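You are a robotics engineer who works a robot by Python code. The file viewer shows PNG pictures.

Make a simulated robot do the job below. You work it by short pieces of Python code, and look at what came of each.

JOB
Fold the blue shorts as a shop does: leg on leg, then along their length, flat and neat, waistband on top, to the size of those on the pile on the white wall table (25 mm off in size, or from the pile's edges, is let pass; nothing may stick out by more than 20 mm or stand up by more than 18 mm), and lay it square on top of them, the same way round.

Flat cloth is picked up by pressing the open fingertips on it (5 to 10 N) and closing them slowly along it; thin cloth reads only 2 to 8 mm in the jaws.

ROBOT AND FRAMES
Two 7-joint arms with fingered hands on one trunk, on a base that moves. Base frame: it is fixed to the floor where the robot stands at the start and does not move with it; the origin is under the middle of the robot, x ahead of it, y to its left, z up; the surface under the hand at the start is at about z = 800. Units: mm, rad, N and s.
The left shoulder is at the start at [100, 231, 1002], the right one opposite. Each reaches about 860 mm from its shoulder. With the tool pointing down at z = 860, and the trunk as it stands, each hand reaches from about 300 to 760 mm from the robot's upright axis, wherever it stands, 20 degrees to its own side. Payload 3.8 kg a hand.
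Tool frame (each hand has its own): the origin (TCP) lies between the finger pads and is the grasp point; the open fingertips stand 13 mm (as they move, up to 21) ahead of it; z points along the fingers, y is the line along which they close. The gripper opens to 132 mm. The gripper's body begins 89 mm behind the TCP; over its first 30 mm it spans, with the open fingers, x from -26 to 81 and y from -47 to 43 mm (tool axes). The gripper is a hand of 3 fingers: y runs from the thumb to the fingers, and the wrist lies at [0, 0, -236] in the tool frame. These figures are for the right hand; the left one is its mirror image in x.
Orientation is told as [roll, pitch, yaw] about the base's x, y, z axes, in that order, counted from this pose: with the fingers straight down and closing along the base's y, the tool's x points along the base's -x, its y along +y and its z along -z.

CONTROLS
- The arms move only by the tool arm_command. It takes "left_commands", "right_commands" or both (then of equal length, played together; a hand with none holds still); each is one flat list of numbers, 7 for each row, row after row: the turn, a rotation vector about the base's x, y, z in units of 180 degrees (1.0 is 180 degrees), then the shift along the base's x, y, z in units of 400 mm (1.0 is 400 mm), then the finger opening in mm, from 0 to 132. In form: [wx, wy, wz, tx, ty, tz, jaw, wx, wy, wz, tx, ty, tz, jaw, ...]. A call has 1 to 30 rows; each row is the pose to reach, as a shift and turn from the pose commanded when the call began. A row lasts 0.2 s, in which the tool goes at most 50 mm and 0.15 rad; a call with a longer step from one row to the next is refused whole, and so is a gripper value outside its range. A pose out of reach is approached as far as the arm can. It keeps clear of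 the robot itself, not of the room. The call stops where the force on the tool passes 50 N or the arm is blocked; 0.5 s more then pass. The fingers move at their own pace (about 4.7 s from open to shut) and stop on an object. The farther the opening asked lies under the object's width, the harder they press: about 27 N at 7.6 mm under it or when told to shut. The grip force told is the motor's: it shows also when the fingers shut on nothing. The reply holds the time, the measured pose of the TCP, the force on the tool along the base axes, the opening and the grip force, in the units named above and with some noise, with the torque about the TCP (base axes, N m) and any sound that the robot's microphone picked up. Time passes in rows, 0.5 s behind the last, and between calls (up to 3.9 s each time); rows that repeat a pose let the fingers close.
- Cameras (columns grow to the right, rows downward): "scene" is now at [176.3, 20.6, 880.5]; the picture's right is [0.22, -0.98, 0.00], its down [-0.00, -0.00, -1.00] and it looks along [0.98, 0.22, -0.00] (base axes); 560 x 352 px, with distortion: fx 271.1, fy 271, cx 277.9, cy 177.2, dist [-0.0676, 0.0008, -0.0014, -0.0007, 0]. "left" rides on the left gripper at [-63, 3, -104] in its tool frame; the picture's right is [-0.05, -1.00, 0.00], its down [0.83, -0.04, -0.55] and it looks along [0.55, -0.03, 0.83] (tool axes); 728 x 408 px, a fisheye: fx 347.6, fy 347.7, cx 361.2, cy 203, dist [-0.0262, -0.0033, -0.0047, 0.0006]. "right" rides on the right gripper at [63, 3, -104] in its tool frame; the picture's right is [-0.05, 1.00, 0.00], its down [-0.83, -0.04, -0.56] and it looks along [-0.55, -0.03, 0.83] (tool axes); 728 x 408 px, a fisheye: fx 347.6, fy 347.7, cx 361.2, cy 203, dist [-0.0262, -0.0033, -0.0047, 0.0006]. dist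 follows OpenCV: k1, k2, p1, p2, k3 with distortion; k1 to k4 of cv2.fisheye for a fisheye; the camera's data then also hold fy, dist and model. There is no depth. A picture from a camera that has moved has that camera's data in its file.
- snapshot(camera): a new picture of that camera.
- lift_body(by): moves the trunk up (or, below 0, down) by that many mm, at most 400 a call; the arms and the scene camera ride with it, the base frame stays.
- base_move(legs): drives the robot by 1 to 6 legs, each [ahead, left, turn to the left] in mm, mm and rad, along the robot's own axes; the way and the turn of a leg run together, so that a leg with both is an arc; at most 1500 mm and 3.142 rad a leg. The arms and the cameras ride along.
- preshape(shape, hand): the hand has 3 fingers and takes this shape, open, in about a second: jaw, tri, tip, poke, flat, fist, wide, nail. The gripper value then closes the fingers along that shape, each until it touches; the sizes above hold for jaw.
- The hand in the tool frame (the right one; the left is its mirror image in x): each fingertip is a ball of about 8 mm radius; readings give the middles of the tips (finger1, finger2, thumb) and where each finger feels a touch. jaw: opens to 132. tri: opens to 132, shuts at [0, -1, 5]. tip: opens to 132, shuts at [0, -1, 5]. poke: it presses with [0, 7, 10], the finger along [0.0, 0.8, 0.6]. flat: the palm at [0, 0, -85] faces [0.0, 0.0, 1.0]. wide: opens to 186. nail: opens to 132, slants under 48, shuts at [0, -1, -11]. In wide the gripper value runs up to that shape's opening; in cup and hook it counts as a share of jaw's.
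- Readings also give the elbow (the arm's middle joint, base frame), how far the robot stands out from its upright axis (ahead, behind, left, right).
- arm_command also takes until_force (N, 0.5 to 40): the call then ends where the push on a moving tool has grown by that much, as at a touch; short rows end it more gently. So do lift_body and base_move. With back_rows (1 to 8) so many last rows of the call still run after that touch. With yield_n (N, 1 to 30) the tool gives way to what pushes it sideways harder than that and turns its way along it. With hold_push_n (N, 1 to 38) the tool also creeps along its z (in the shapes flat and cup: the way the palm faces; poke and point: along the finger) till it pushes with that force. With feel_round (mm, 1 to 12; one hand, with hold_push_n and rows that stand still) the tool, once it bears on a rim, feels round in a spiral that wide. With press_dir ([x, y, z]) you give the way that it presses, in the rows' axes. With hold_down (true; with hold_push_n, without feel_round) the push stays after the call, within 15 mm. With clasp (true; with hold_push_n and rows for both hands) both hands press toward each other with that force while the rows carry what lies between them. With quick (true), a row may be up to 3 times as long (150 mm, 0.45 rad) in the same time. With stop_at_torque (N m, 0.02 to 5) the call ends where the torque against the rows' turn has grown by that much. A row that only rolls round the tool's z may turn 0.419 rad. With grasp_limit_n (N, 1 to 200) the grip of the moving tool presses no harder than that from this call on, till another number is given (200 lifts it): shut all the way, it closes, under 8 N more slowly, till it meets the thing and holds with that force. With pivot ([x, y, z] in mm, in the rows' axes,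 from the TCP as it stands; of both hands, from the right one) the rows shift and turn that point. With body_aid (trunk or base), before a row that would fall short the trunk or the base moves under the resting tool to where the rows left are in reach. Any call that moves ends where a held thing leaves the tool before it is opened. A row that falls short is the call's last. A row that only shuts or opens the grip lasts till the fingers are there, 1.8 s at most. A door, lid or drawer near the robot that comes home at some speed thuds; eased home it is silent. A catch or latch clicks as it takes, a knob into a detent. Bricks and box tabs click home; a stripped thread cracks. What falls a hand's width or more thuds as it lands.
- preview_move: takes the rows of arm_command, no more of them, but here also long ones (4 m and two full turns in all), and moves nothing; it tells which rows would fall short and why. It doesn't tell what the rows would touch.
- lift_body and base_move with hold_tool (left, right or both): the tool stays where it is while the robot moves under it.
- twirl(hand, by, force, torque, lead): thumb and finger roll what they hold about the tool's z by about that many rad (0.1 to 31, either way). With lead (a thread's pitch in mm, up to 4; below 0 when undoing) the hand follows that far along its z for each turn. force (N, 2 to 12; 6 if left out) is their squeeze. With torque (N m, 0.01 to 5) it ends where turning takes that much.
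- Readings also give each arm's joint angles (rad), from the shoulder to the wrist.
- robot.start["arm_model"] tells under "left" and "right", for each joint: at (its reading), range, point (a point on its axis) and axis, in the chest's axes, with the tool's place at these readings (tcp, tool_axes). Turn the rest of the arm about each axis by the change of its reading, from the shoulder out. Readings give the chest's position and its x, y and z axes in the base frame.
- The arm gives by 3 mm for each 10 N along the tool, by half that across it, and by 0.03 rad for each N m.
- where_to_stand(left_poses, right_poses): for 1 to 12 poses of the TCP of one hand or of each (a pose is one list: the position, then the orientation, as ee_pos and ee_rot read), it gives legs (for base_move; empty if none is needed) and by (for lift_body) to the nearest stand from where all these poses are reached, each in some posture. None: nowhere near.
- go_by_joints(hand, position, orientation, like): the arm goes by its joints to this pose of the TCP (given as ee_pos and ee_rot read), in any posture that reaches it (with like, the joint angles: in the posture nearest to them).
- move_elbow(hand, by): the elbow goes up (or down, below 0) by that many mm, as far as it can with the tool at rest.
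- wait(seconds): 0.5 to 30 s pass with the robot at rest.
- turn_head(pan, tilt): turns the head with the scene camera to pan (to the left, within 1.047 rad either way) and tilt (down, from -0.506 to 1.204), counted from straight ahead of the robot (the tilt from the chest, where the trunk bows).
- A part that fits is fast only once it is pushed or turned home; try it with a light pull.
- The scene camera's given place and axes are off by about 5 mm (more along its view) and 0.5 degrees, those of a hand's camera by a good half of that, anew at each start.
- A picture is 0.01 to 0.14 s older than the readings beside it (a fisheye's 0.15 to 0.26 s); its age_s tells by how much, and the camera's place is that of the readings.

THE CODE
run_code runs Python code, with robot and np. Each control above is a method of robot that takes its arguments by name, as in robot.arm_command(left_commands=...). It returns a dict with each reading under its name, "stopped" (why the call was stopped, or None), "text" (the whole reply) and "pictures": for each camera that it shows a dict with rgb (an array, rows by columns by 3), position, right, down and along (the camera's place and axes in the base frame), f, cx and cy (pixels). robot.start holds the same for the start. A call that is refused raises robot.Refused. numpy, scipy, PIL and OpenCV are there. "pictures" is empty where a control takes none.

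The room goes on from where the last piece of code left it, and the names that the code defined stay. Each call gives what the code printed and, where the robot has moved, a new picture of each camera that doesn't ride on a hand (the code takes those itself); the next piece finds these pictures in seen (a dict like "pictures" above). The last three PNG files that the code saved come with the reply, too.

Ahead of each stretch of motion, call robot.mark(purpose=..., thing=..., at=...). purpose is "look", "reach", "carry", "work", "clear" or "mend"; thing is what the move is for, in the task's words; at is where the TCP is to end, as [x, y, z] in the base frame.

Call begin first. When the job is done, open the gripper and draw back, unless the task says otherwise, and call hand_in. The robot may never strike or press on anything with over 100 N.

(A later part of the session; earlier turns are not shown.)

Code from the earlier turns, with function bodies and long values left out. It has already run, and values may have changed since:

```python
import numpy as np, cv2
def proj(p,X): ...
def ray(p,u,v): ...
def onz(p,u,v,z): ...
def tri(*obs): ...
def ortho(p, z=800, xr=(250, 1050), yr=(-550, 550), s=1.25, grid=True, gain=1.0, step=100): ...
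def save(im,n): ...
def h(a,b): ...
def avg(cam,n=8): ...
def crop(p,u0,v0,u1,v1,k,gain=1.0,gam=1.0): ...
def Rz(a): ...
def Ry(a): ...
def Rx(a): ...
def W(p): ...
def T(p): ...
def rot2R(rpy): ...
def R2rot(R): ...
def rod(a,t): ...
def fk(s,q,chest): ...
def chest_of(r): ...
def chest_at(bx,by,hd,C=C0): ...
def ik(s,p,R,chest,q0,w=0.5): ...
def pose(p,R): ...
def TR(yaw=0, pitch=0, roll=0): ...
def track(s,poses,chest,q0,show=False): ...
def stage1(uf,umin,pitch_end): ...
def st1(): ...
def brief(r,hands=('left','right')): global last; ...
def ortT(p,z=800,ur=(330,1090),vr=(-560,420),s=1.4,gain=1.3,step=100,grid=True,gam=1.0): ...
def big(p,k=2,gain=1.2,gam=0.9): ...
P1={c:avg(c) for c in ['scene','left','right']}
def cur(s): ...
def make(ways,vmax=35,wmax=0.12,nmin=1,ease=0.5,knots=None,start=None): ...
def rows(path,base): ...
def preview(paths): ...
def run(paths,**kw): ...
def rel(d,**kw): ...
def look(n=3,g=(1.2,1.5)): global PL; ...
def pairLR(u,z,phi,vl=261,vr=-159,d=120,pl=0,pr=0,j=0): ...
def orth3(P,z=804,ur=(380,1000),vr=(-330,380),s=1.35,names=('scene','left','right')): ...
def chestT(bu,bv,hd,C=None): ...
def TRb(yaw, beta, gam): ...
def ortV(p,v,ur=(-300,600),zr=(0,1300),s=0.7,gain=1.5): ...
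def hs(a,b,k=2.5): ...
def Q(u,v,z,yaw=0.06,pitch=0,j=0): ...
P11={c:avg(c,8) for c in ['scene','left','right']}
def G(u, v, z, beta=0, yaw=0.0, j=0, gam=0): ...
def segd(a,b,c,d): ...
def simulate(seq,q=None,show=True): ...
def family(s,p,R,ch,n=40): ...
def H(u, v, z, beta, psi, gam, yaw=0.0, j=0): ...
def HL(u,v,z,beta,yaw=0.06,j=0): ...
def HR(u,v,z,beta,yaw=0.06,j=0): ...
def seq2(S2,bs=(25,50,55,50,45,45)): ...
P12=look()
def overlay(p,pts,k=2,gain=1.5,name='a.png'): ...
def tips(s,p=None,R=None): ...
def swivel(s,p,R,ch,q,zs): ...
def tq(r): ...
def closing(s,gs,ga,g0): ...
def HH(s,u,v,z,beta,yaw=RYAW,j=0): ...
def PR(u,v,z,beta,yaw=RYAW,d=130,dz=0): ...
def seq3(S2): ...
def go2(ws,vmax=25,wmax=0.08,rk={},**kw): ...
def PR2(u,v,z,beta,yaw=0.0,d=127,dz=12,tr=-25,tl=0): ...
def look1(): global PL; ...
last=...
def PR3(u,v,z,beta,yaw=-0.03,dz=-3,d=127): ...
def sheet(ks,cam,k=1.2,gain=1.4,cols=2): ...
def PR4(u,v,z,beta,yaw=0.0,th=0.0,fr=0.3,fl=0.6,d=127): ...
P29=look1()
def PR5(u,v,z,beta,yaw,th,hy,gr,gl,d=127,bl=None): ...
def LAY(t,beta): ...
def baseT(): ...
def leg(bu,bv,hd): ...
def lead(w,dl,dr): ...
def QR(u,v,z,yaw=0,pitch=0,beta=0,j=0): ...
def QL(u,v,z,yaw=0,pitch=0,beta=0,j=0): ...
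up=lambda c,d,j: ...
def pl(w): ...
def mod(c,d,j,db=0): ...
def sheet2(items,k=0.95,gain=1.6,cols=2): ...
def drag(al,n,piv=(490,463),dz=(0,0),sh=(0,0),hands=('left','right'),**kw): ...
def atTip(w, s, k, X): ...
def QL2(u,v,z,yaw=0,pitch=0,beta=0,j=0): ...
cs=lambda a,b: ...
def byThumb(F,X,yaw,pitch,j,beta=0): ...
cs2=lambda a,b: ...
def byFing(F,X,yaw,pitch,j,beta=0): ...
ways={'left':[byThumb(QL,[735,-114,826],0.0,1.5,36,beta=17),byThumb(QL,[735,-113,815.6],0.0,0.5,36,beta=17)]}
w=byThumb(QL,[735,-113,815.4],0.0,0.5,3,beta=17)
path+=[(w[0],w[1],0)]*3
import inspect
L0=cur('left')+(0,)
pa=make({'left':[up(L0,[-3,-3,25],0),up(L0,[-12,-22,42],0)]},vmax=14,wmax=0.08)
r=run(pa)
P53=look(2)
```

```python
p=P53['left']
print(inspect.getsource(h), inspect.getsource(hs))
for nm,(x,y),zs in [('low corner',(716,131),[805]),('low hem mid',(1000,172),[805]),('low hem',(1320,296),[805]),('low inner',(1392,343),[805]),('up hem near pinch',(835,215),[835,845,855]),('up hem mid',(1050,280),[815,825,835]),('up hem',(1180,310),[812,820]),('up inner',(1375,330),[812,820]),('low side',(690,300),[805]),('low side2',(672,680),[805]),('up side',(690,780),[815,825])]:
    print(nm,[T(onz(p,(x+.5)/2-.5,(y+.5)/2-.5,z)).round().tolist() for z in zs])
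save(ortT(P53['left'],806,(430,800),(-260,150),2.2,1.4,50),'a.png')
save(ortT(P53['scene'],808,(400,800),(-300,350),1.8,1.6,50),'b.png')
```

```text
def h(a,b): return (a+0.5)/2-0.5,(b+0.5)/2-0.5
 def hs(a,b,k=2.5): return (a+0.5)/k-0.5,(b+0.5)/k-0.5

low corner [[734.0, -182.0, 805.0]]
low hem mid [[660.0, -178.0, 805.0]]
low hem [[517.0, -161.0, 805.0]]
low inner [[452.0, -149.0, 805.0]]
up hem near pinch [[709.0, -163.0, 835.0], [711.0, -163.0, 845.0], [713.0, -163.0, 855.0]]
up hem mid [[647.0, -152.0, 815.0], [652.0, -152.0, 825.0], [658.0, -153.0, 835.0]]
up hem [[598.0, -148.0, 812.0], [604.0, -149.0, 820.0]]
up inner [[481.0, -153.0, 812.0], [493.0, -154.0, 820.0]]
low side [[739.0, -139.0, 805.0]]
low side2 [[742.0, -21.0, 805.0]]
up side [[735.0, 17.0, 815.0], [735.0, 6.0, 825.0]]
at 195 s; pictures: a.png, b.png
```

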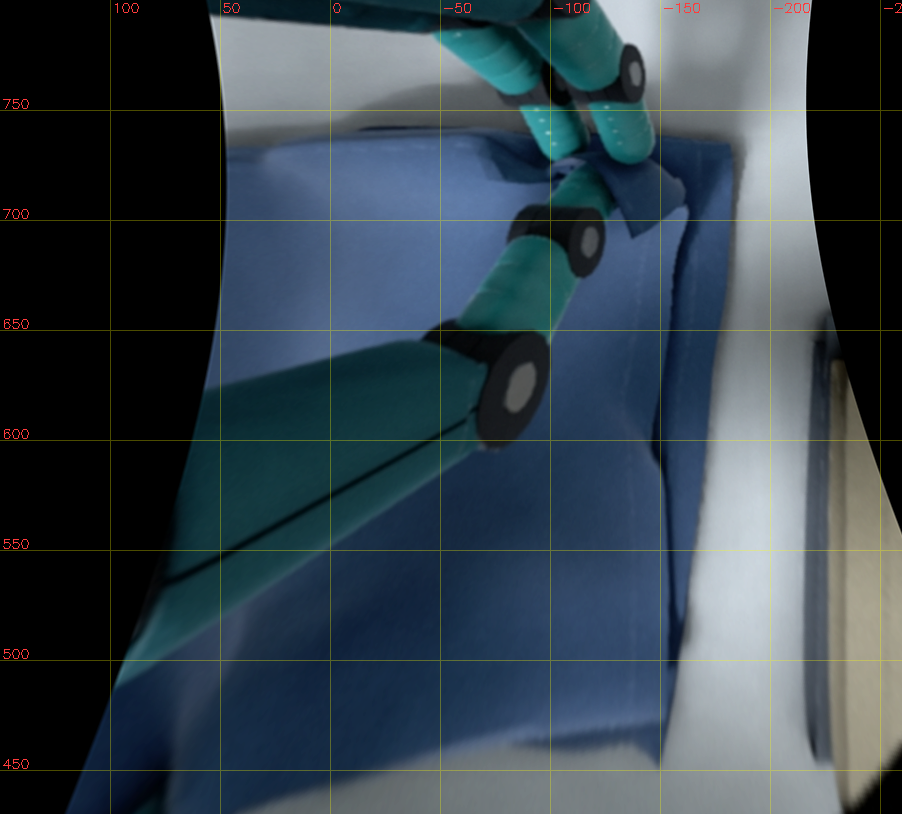

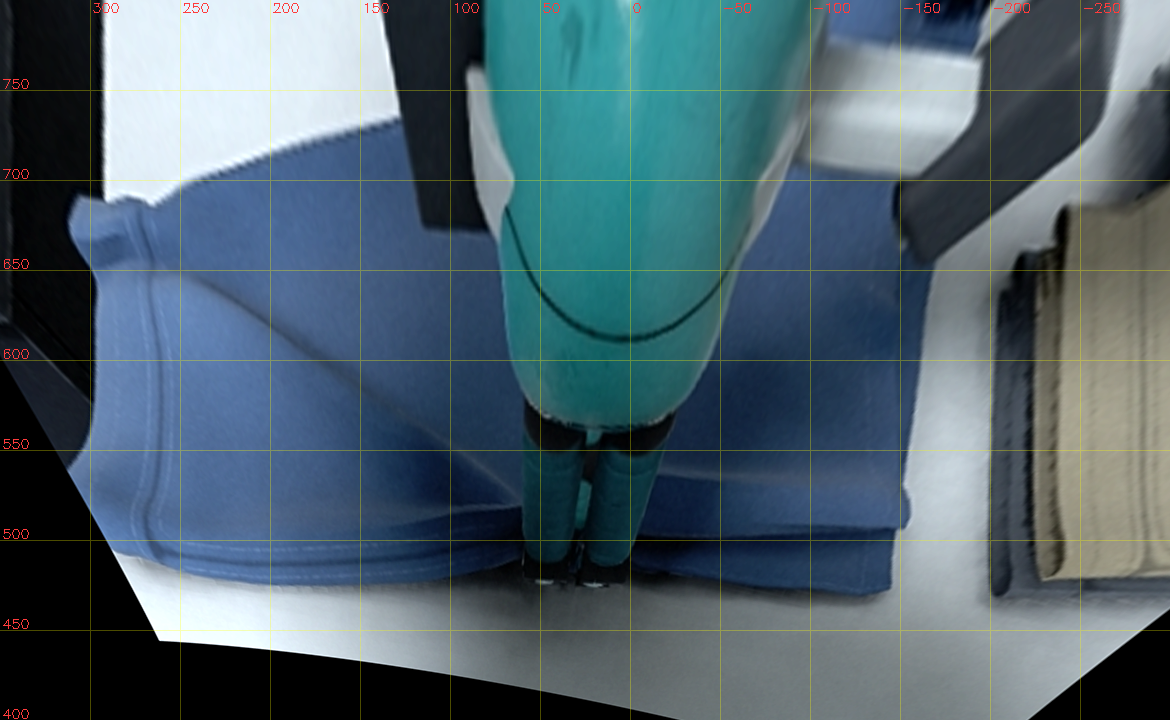

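```python
L0=cur('left')+(0,)
pa=make({'left':[up(L0,[-5,-14,-10],0),up(L0,[-8,-22,-33],0)]},vmax=12,wmax=0.08)
preview(pa); r=run(pa); tq(r)
P54=look(2)
```

```text
5 rows; every row is in reach
left fingertips at the last pose, as now bent (base frame): [[748.0, -74.0, 825.0], [745.0, -51.0, 818.0], [731.0, -64.0, 824.0]]
t 196.0 stopped None
  left T [ 724.5 -155.5  827.1] z_ax [-0.01, -0.29, -0.96] y_ax [1.0, -0.0, -0.01] F [-0.   0.7 -0.4] gap 2.4 grip 3.5 elb [ 600.   174.7 1123.9]
     q [1.59, 0.5, -1.44, 0.86, -1.43, 1.05, -1.97] tips [[-12.5, 7.7, 3.9], [11.6, 7.8, 5.4], [-0.4, -6.9, 3.0]]
  right T [485.   37.4 840.1] z_ax [0.08, -0.01, -1.0] y_ax [-1.0, 0.05, -0.08] F [ 1.   0.1 -0.6] gap 2.0 grip 11.5 elb [ 371.3 -170.8 1267.1]
     q [2.14, 0.26, -1.94, 1.8, -1.47, 0.84, 1.4] tips [[11.7, 6.8, 4.7], [-12.0, 7.1, 4.8], [0.3, -5.6, 1.8]]
  base T [151.  136.5] -0.54 chest [ 151.8  132.  1165.7] pitch 0.221 out [690.0, 280.0, 340.0, 310.0] trunk [-461.0, 21.0]
   ["left joints allow a turn about the tool's z of: [1.047, -5.061]"]
left tool F [ 0.8 -0.   0.2] tool M (Ncm) [ 1.7 -1.9  4.7] tip bottoms z [819.0, 810.5, 816.4]
right tool F [-0.1 -1.   0.7] tool M (Ncm) [-10.1   1.2  -1.1] tip bottoms z [826.9, 826.7, 830.8]
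at 196 s; pictures: scene, a.png, b.png, c.png
```

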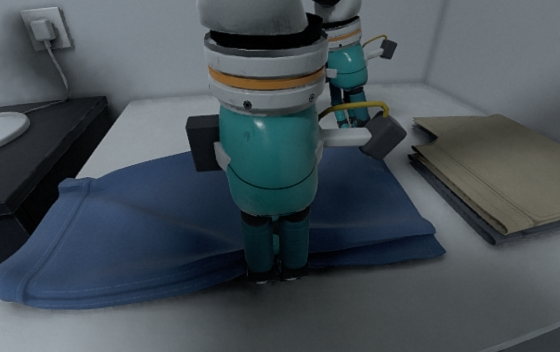

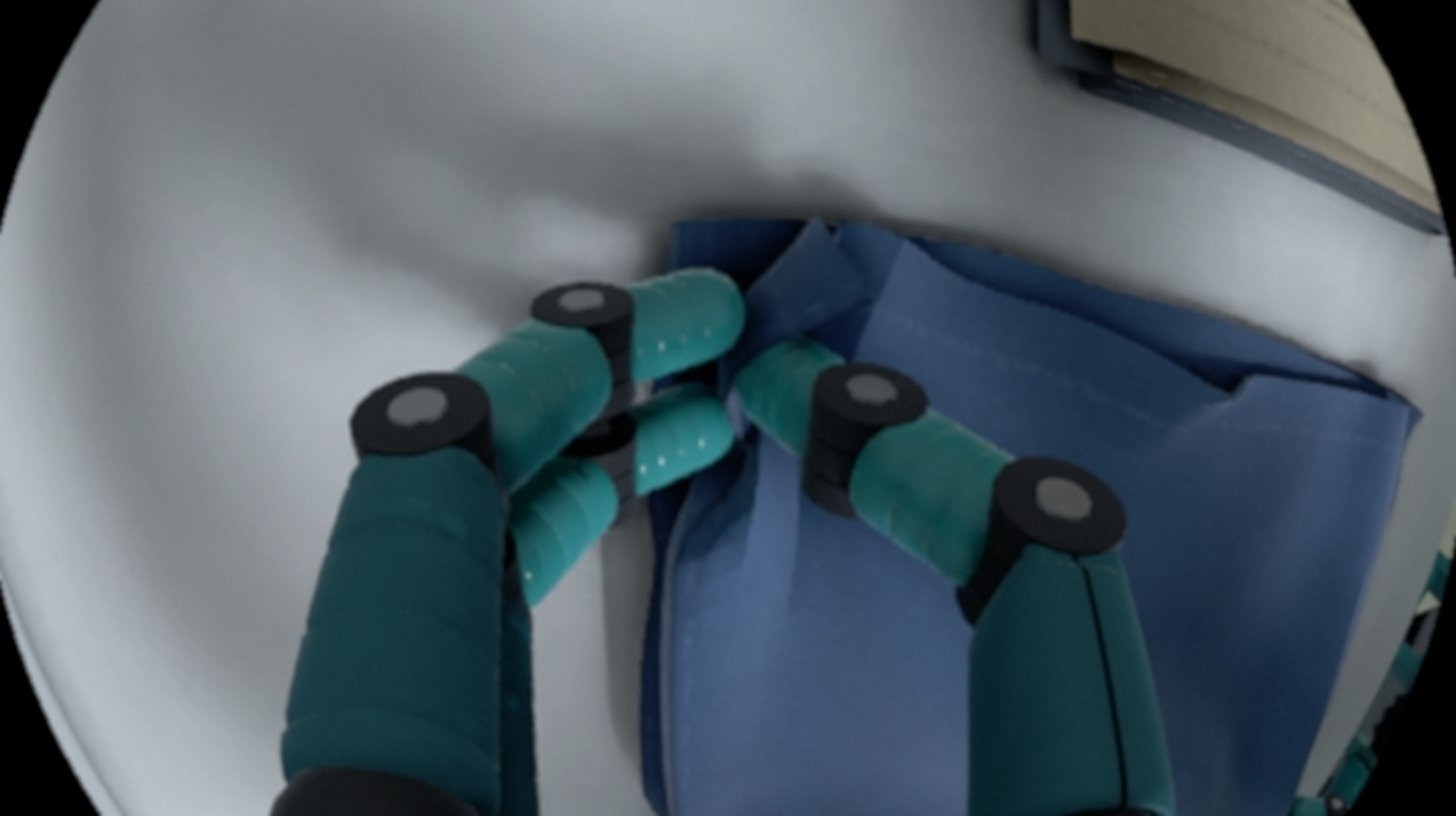

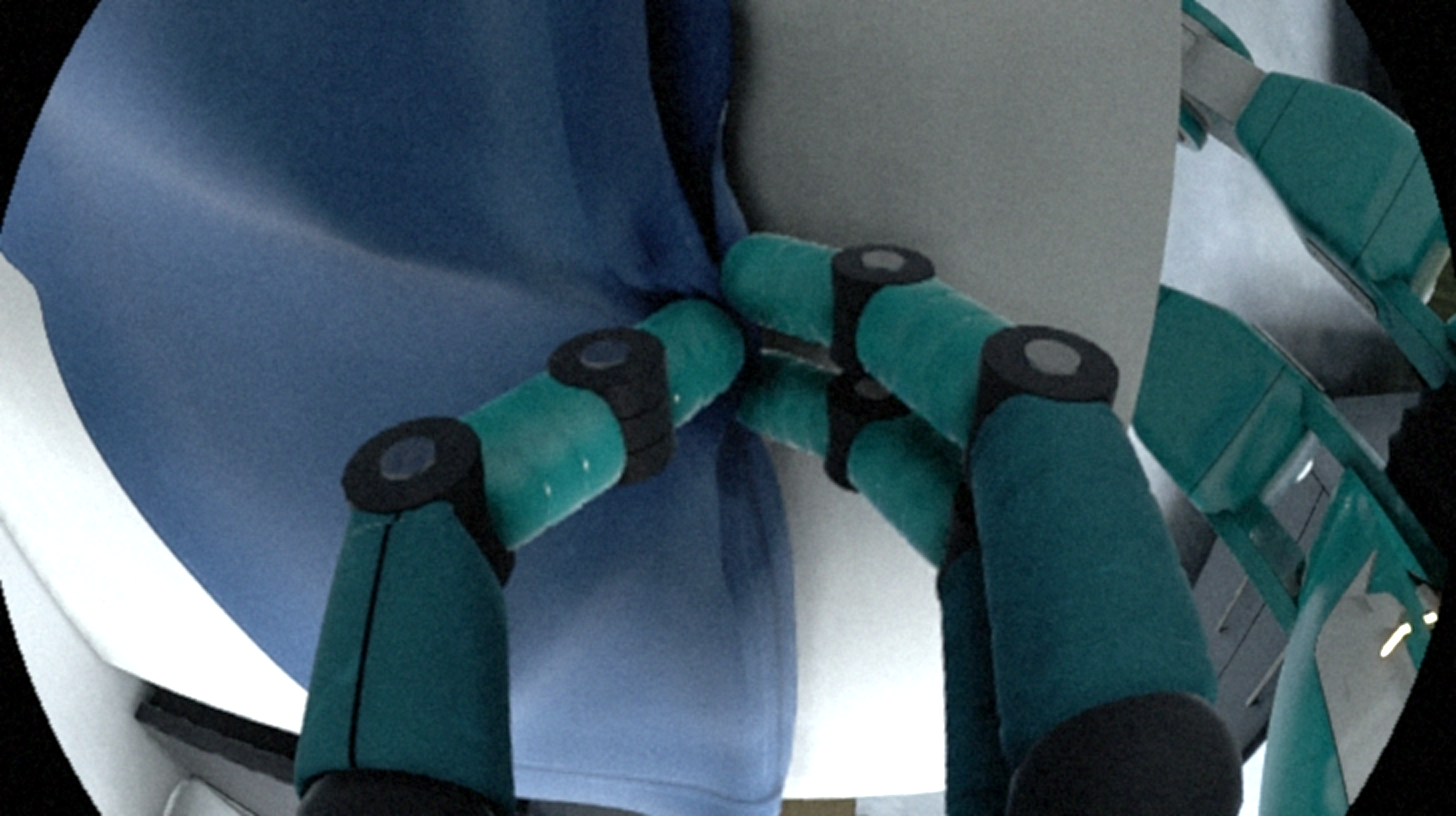

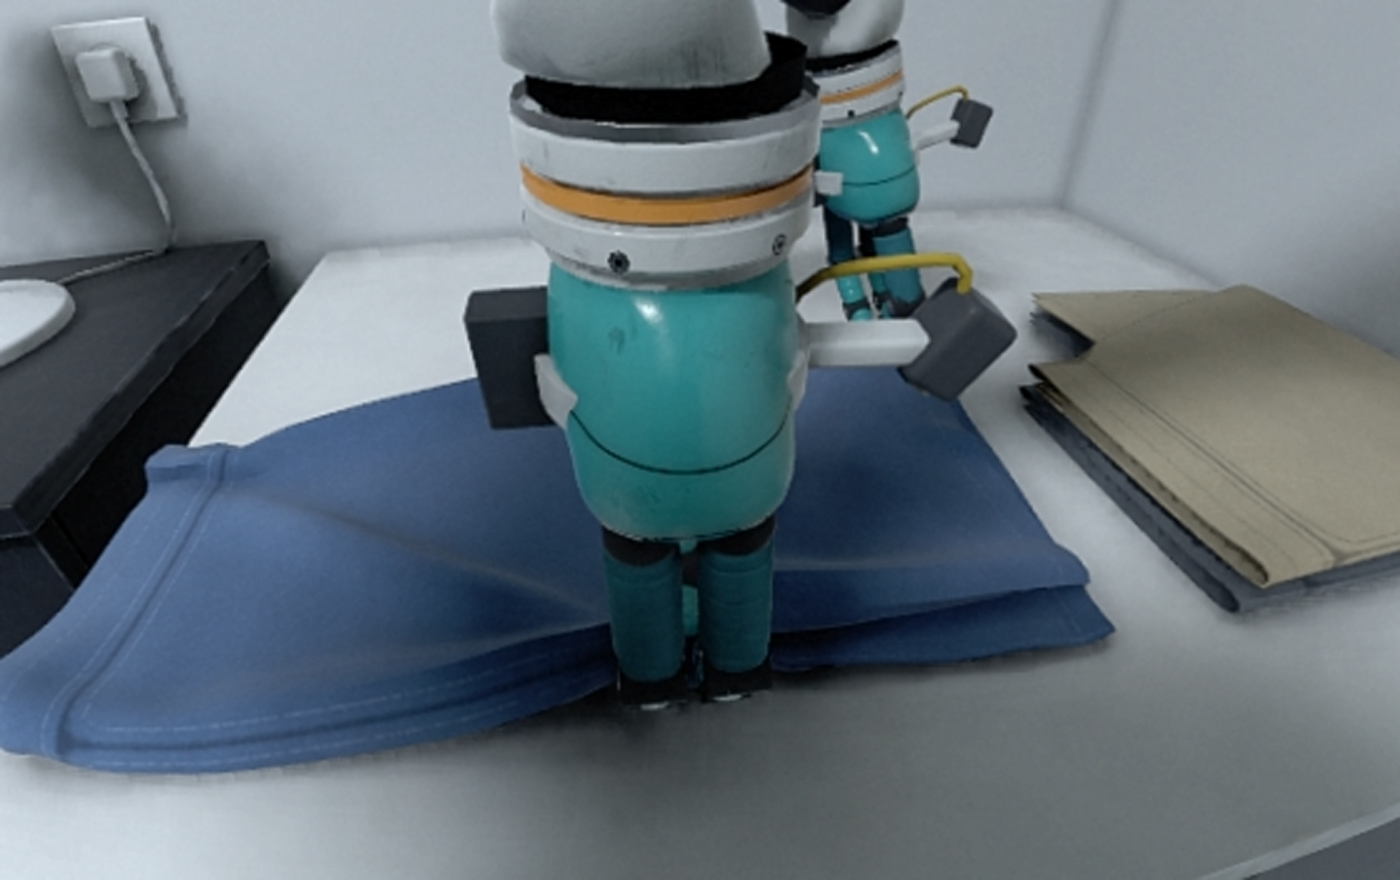

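```python
robot.mark(purpose="clear",thing="upper leg of the blue shorts",at=W([752,-150,875]).tolist())
r=rel({'left':[(4,0,0,10),(7,0,0,16),(10,0,0,22),(13,0,0,28),(19,0,1,34),(27,0,2,40),(35,0,5,46),(42,0,14,52),(44,2,30,58),(42,6,50,60)]})
tq(r)
P55=look(2)
```

```text
t 198.6 stopped None
  left T [ 766.7 -149.5  876.2] z_ax [-0.01, -0.28, -0.96] y_ax [1.0, -0.0, -0.01] F [ 0.3 -0.3 -0.7] gap 59.2 grip 0.0 elb [ 594.   157.5 1144.8]
     q [1.66, 0.46, -1.38, 0.63, -1.36, 1.18, -2.15] tips [[-11.8, 38.1, 6.3], [11.8, 38.5, 6.0], [-0.6, -38.8, 4.0]]
  right T [485.1  37.3 839.9] z_ax [0.08, -0.01, -1.0] y_ax [-1.0, 0.05, -0.08] F [ 1.1  0.2 -0.6] gap 2.0 grip 11.2 elb [ 371.3 -170.8 1267.1]
     q [2.14, 0.26, -1.94, 1.8, -1.47, 0.84, 1.4] tips [[11.7, 6.8, 4.7], [-12.0, 7.1, 4.8], [0.3, -5.6, 1.8]]
  base T [151.  136.5] -0.54 chest [ 151.9  131.8 1165.7] pitch 0.221 out [740.0, 280.0, 320.0, 310.0] trunk [-461.0, 21.0]
   ["left joints allow a turn about the tool's z of: [0.873, -5.236]"]
left tool F [-0.1  0.3  0.8] tool M (Ncm) [3.1 2.3 4.3] tip bottoms z [865.3, 858.8, 864.8]
right tool F [-0.2 -1.1  0.7] tool M (Ncm) [-13.   0.  -0.] tip bottoms z [826.7, 826.5, 830.6]
at 199 s; pictures: scene, a.png, b.png, c.png
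```

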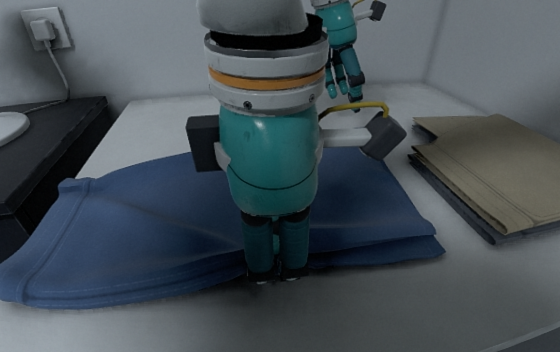

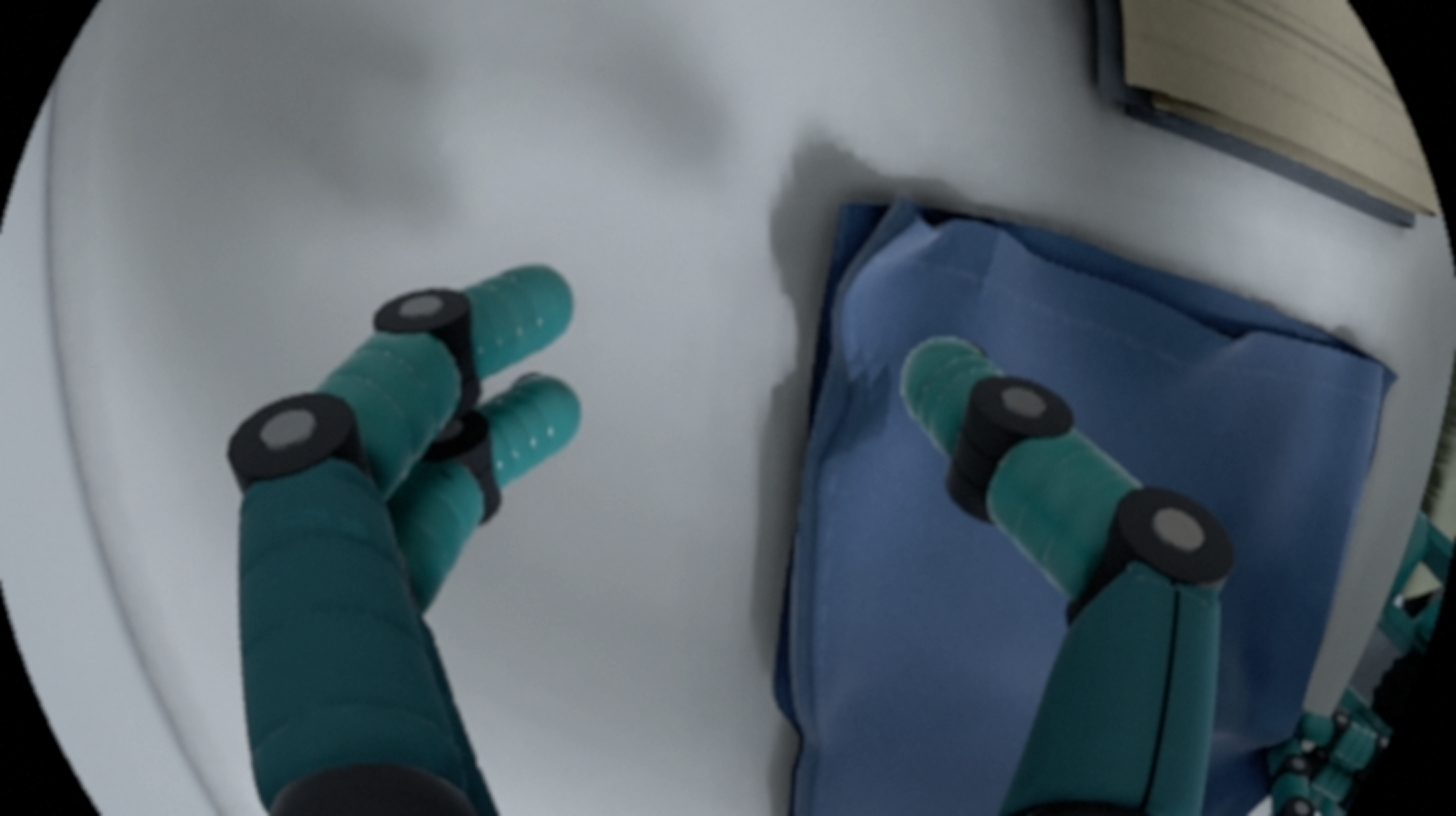

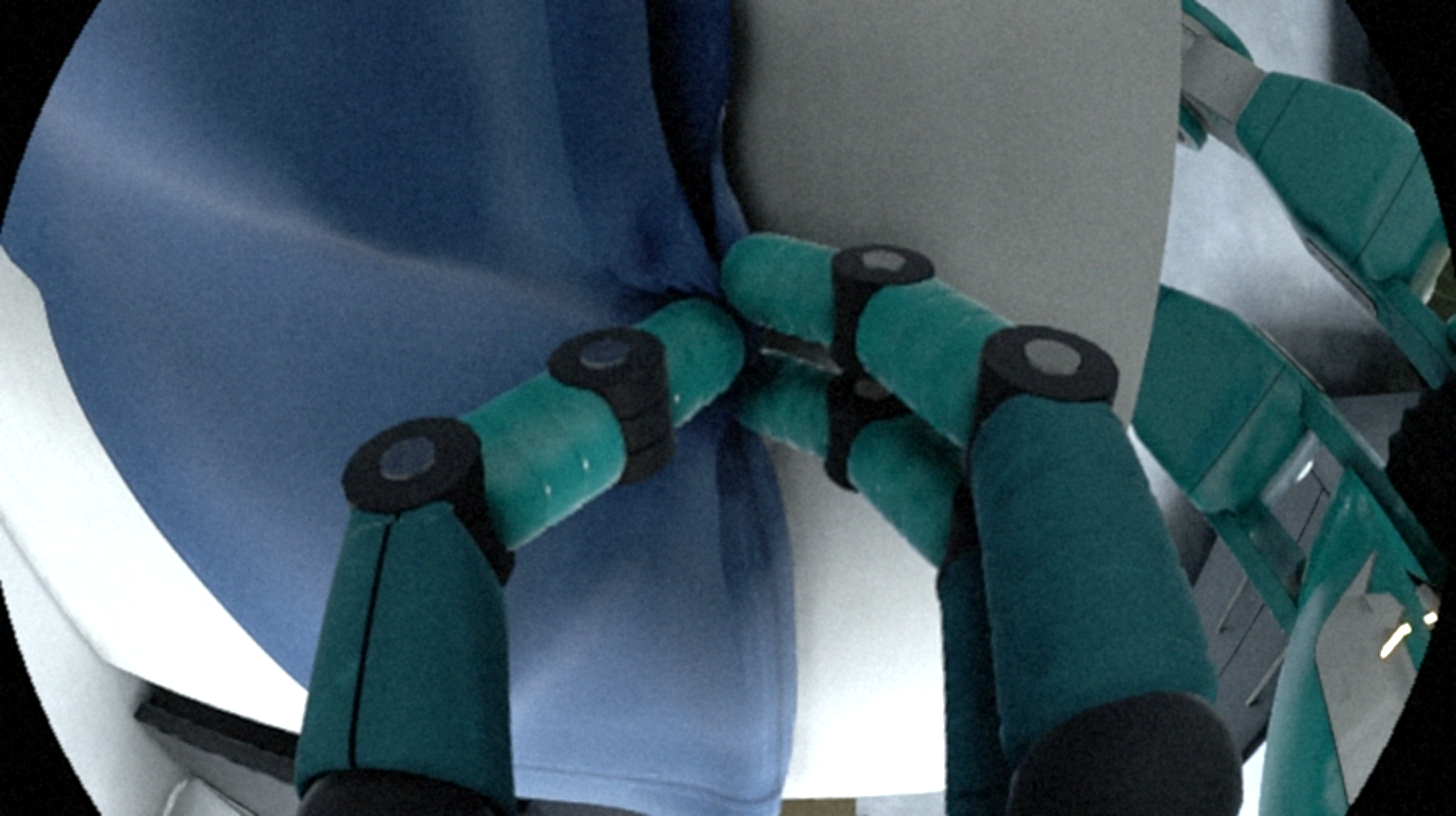

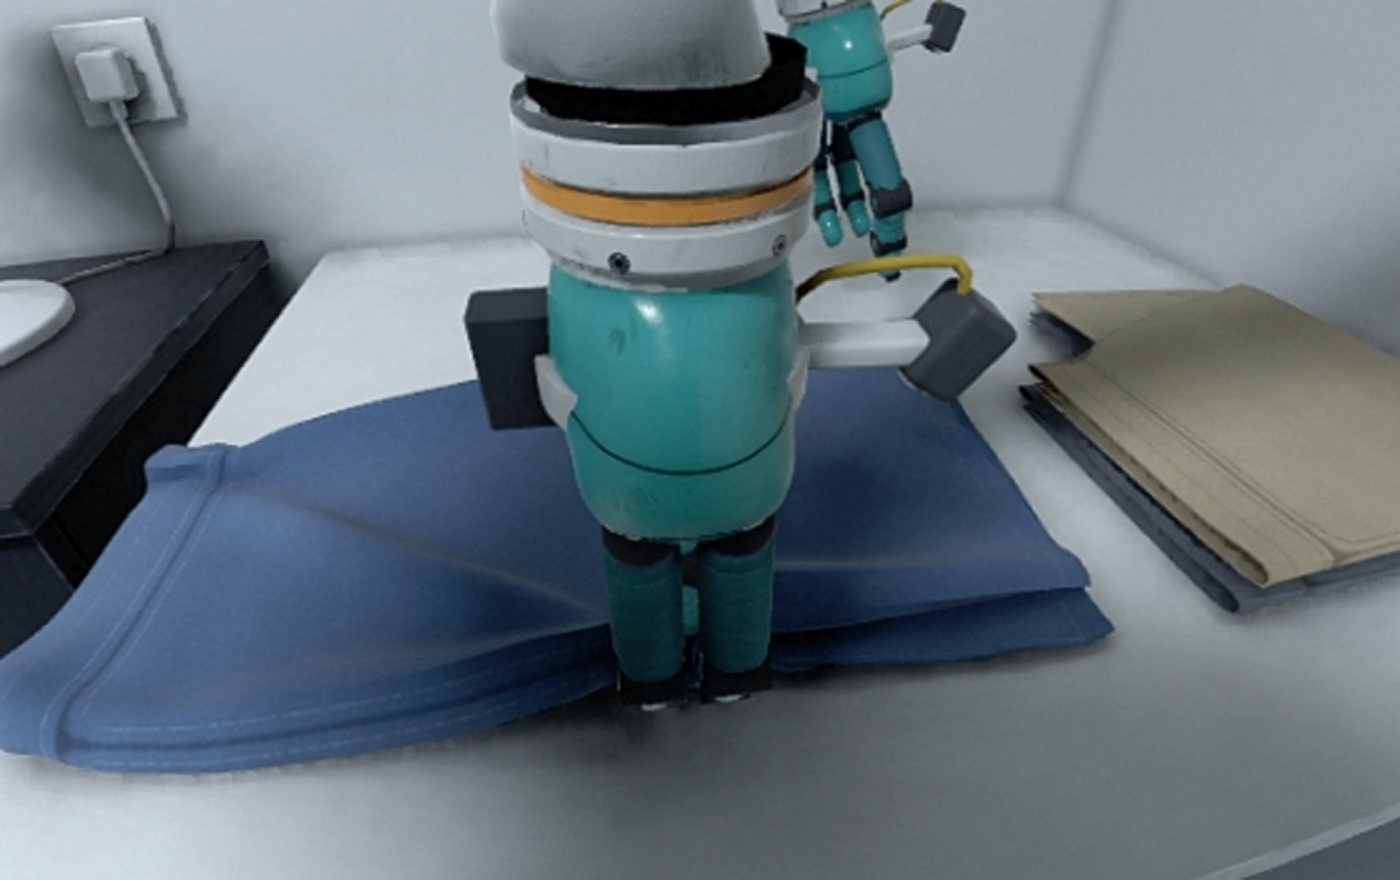

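```python
p=avg('left',5)
save(crop(p,370,50,560,260,5,1.7,0.9),'a.png')
for nm,(x,y) in [('tip',(905,200)),('low corner',(842,205)),('bend',(838,315)),('notch',(940,225)),('ridge',(1000,232)),('side',(808,470))]:
    print(nm,[T(onz(p,*h(x,y),z)).round().tolist() for z in (805,815,825,835,845)])
print(T(p['position']))
save(crop(P55['scene'],300,80,400,180,8,1.7),'b.png')
```

```text
tip [[716.0, -183.0, 805.0], [719.0, -183.0, 815.0], [722.0, -183.0, 825.0], [725.0, -183.0, 835.0], [728.0, -183.0, 845.0]]
low corner [[734.0, -180.0, 805.0], [736.0, -180.0, 815.0], [738.0, -180.0, 825.0], [740.0, -180.0, 835.0], [742.0, -180.0, 845.0]]
bend [[733.0, -150.0, 805.0], [735.0, -151.0, 815.0], [737.0, -153.0, 825.0], [739.0, -154.0, 835.0], [741.0, -156.0, 845.0]]
notch [[705.0, -177.0, 805.0], [709.0, -177.0, 815.0], [712.0, -178.0, 825.0], [716.0, -178.0, 835.0], [719.0, -178.0, 845.0]]
ridge [[686.0, -177.0, 805.0], [691.0, -177.0, 815.0], [695.0, -178.0, 825.0], [700.0, -178.0, 835.0], [704.0, -178.0, 845.0]]
side [[738.0, -103.0, 805.0], [740.0, -107.0, 815.0], [741.0, -111.0, 825.0], [743.0, -115.0, 835.0], [745.0, -119.0, 845.0]]
[ 770.4 -179.7  994.6]
at 199 s; pictures: a.png, b.png
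```

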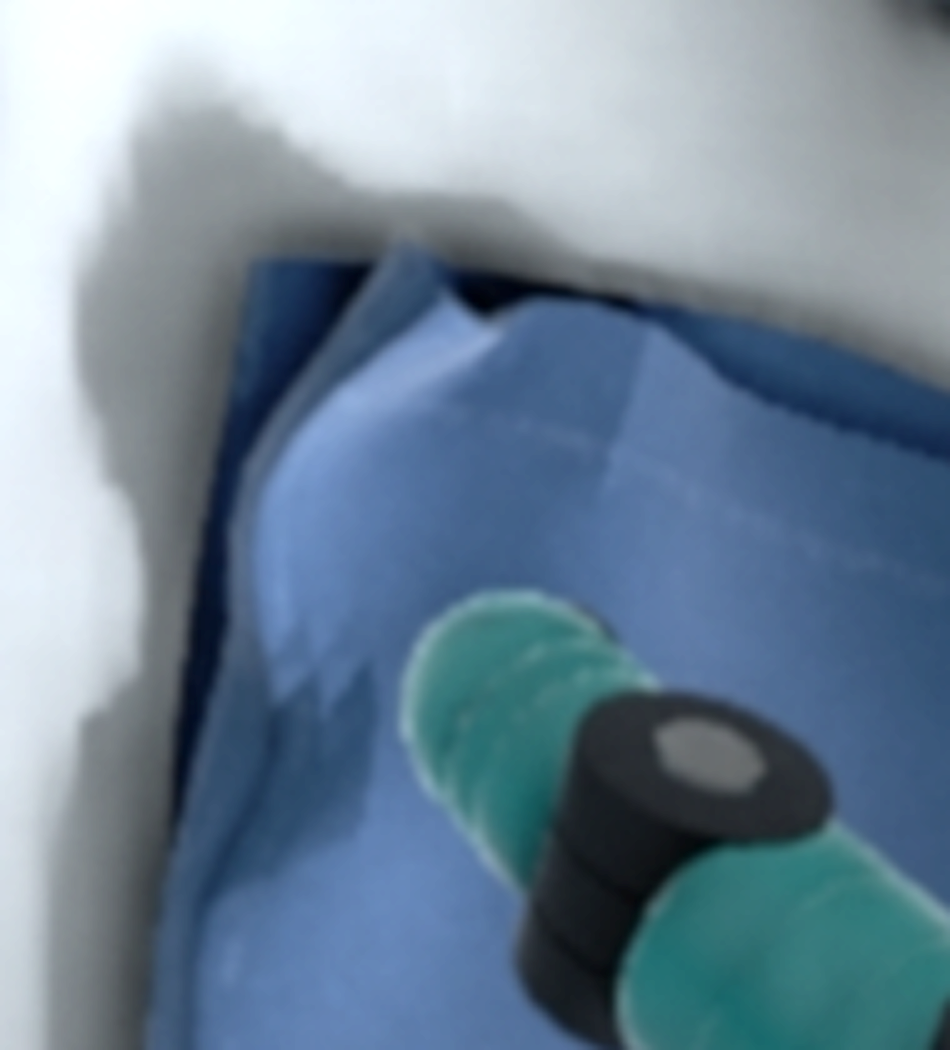

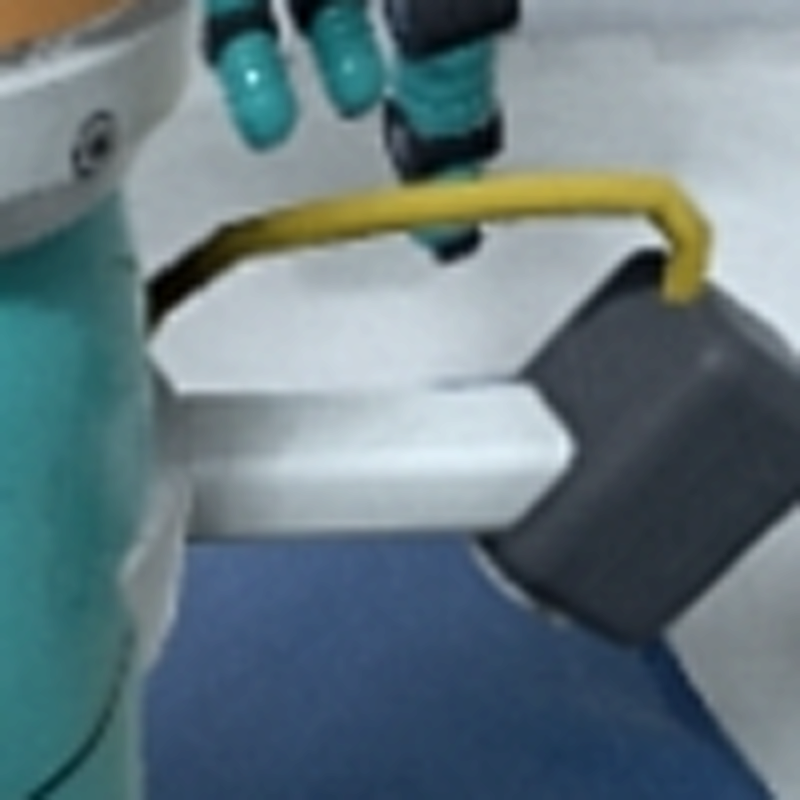

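```python
ks=[k for k in globals() if k[0]=='P' and k[1:].isdigit()]
for k in sorted(ks,key=lambda x:int(x[1:])):
    v=globals()[k]
    if isinstance(v,dict):
        if 'rgb' in v: print(k,'single',T(v['position']).round().tolist())
        else: print(k,{c:(T(v[c]['position']).round().astype(int).tolist()) for c in v if isinstance(v[c],dict)})
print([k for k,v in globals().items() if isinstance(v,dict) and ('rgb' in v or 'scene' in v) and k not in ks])
```

```text
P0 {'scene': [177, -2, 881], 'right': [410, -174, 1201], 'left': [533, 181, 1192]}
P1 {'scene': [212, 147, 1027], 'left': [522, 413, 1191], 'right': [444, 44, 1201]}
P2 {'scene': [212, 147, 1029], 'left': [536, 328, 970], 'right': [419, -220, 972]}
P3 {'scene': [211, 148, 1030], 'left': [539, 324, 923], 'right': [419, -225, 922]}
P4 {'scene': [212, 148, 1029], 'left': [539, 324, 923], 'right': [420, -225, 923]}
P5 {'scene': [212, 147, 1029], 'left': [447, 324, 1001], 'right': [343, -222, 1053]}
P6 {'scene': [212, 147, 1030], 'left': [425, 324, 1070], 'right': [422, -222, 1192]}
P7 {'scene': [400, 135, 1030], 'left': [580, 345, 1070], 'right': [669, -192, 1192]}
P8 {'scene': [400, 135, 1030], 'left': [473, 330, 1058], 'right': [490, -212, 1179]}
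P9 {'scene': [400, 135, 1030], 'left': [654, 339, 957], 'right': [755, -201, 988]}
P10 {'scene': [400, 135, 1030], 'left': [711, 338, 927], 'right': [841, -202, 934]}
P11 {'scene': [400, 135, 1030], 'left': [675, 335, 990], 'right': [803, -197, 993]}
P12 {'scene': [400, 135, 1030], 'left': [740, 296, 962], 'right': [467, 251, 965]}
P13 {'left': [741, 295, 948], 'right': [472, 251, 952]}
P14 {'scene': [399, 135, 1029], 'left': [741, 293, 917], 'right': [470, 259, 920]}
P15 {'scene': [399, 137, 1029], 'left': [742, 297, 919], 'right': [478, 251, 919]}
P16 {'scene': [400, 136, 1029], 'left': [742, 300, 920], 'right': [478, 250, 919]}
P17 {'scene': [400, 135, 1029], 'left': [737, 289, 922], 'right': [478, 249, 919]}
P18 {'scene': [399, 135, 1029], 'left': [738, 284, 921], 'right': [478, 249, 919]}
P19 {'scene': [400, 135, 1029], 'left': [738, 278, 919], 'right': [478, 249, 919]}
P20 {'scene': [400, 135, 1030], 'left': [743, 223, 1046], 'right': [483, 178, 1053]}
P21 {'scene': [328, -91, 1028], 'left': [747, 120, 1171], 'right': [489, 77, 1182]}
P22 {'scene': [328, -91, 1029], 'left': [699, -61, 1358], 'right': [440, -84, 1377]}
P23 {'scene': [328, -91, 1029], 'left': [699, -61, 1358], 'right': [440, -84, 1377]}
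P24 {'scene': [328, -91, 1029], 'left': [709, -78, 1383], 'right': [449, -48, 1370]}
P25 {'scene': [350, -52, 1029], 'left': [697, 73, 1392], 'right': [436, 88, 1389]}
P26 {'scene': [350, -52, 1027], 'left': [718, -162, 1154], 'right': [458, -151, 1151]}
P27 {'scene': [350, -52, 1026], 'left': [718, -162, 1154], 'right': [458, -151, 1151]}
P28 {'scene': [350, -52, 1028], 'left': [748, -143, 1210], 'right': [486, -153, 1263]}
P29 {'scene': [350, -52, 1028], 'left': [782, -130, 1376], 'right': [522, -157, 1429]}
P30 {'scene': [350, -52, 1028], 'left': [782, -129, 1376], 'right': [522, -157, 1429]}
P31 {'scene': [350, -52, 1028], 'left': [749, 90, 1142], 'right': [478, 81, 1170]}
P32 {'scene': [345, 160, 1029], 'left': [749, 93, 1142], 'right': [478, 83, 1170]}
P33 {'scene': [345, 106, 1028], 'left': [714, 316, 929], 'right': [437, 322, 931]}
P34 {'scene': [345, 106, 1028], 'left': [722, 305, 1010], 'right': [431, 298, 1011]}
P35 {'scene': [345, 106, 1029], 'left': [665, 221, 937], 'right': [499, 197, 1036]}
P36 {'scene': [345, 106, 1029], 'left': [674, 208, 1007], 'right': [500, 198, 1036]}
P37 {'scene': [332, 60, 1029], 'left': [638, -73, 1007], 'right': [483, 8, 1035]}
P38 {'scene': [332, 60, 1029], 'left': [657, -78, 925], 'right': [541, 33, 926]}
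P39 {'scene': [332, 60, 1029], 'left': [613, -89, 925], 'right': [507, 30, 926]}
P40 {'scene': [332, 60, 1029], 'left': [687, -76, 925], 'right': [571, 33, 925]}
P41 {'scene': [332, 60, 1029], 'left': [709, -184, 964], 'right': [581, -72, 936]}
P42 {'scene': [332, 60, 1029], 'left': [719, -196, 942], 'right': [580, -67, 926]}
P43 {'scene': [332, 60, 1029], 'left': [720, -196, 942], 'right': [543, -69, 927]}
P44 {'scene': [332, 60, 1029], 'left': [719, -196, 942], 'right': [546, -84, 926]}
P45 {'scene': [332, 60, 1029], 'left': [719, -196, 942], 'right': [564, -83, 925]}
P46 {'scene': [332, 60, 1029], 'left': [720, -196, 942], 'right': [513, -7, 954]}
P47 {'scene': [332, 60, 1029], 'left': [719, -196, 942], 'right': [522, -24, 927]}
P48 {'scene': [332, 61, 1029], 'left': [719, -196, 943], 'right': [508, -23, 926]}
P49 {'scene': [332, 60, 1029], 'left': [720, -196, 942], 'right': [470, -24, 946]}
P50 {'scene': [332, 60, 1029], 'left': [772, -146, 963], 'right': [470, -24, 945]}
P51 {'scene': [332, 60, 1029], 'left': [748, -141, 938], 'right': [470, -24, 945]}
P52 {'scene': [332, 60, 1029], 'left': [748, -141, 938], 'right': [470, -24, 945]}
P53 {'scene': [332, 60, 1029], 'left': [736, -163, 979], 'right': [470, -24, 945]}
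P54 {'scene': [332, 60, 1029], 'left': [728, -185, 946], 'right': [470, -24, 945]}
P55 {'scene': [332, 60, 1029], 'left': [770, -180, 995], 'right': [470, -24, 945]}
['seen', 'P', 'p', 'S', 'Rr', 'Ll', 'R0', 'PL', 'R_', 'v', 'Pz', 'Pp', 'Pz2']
at 199 s; pictures: none, as the robot has not moved
```

```python
a=np.hstack([ortT(P1['right'],805,(350,1000),(-560,420),0.75,1.3),ortT(P1['left'],805,(350,1000),(-560,420),0.75,1.3)])
b=np.hstack([ortT(P11['left'],808,(350,1000),(-560,420),0.75,1.3),ortT(P12['scene'],808,(350,1000),(-560,420),0.75,1.5)])
save(np.vstack([a,b]),'a.png')
save(ortT(P1['right'],805,(350,1050),(-560,420),1.5,1.3,50),'b.png')
save(np.hstack([ortT(P29['right'],828,(400,850),(-560,-150),1.7,1.3,50),ortT(P29['left'],828,(400,850),(-560,-150),1.7,1.3,50)]),'c.png')
```

```text
at 199 s; pictures: a.png, b.png, c.png
```

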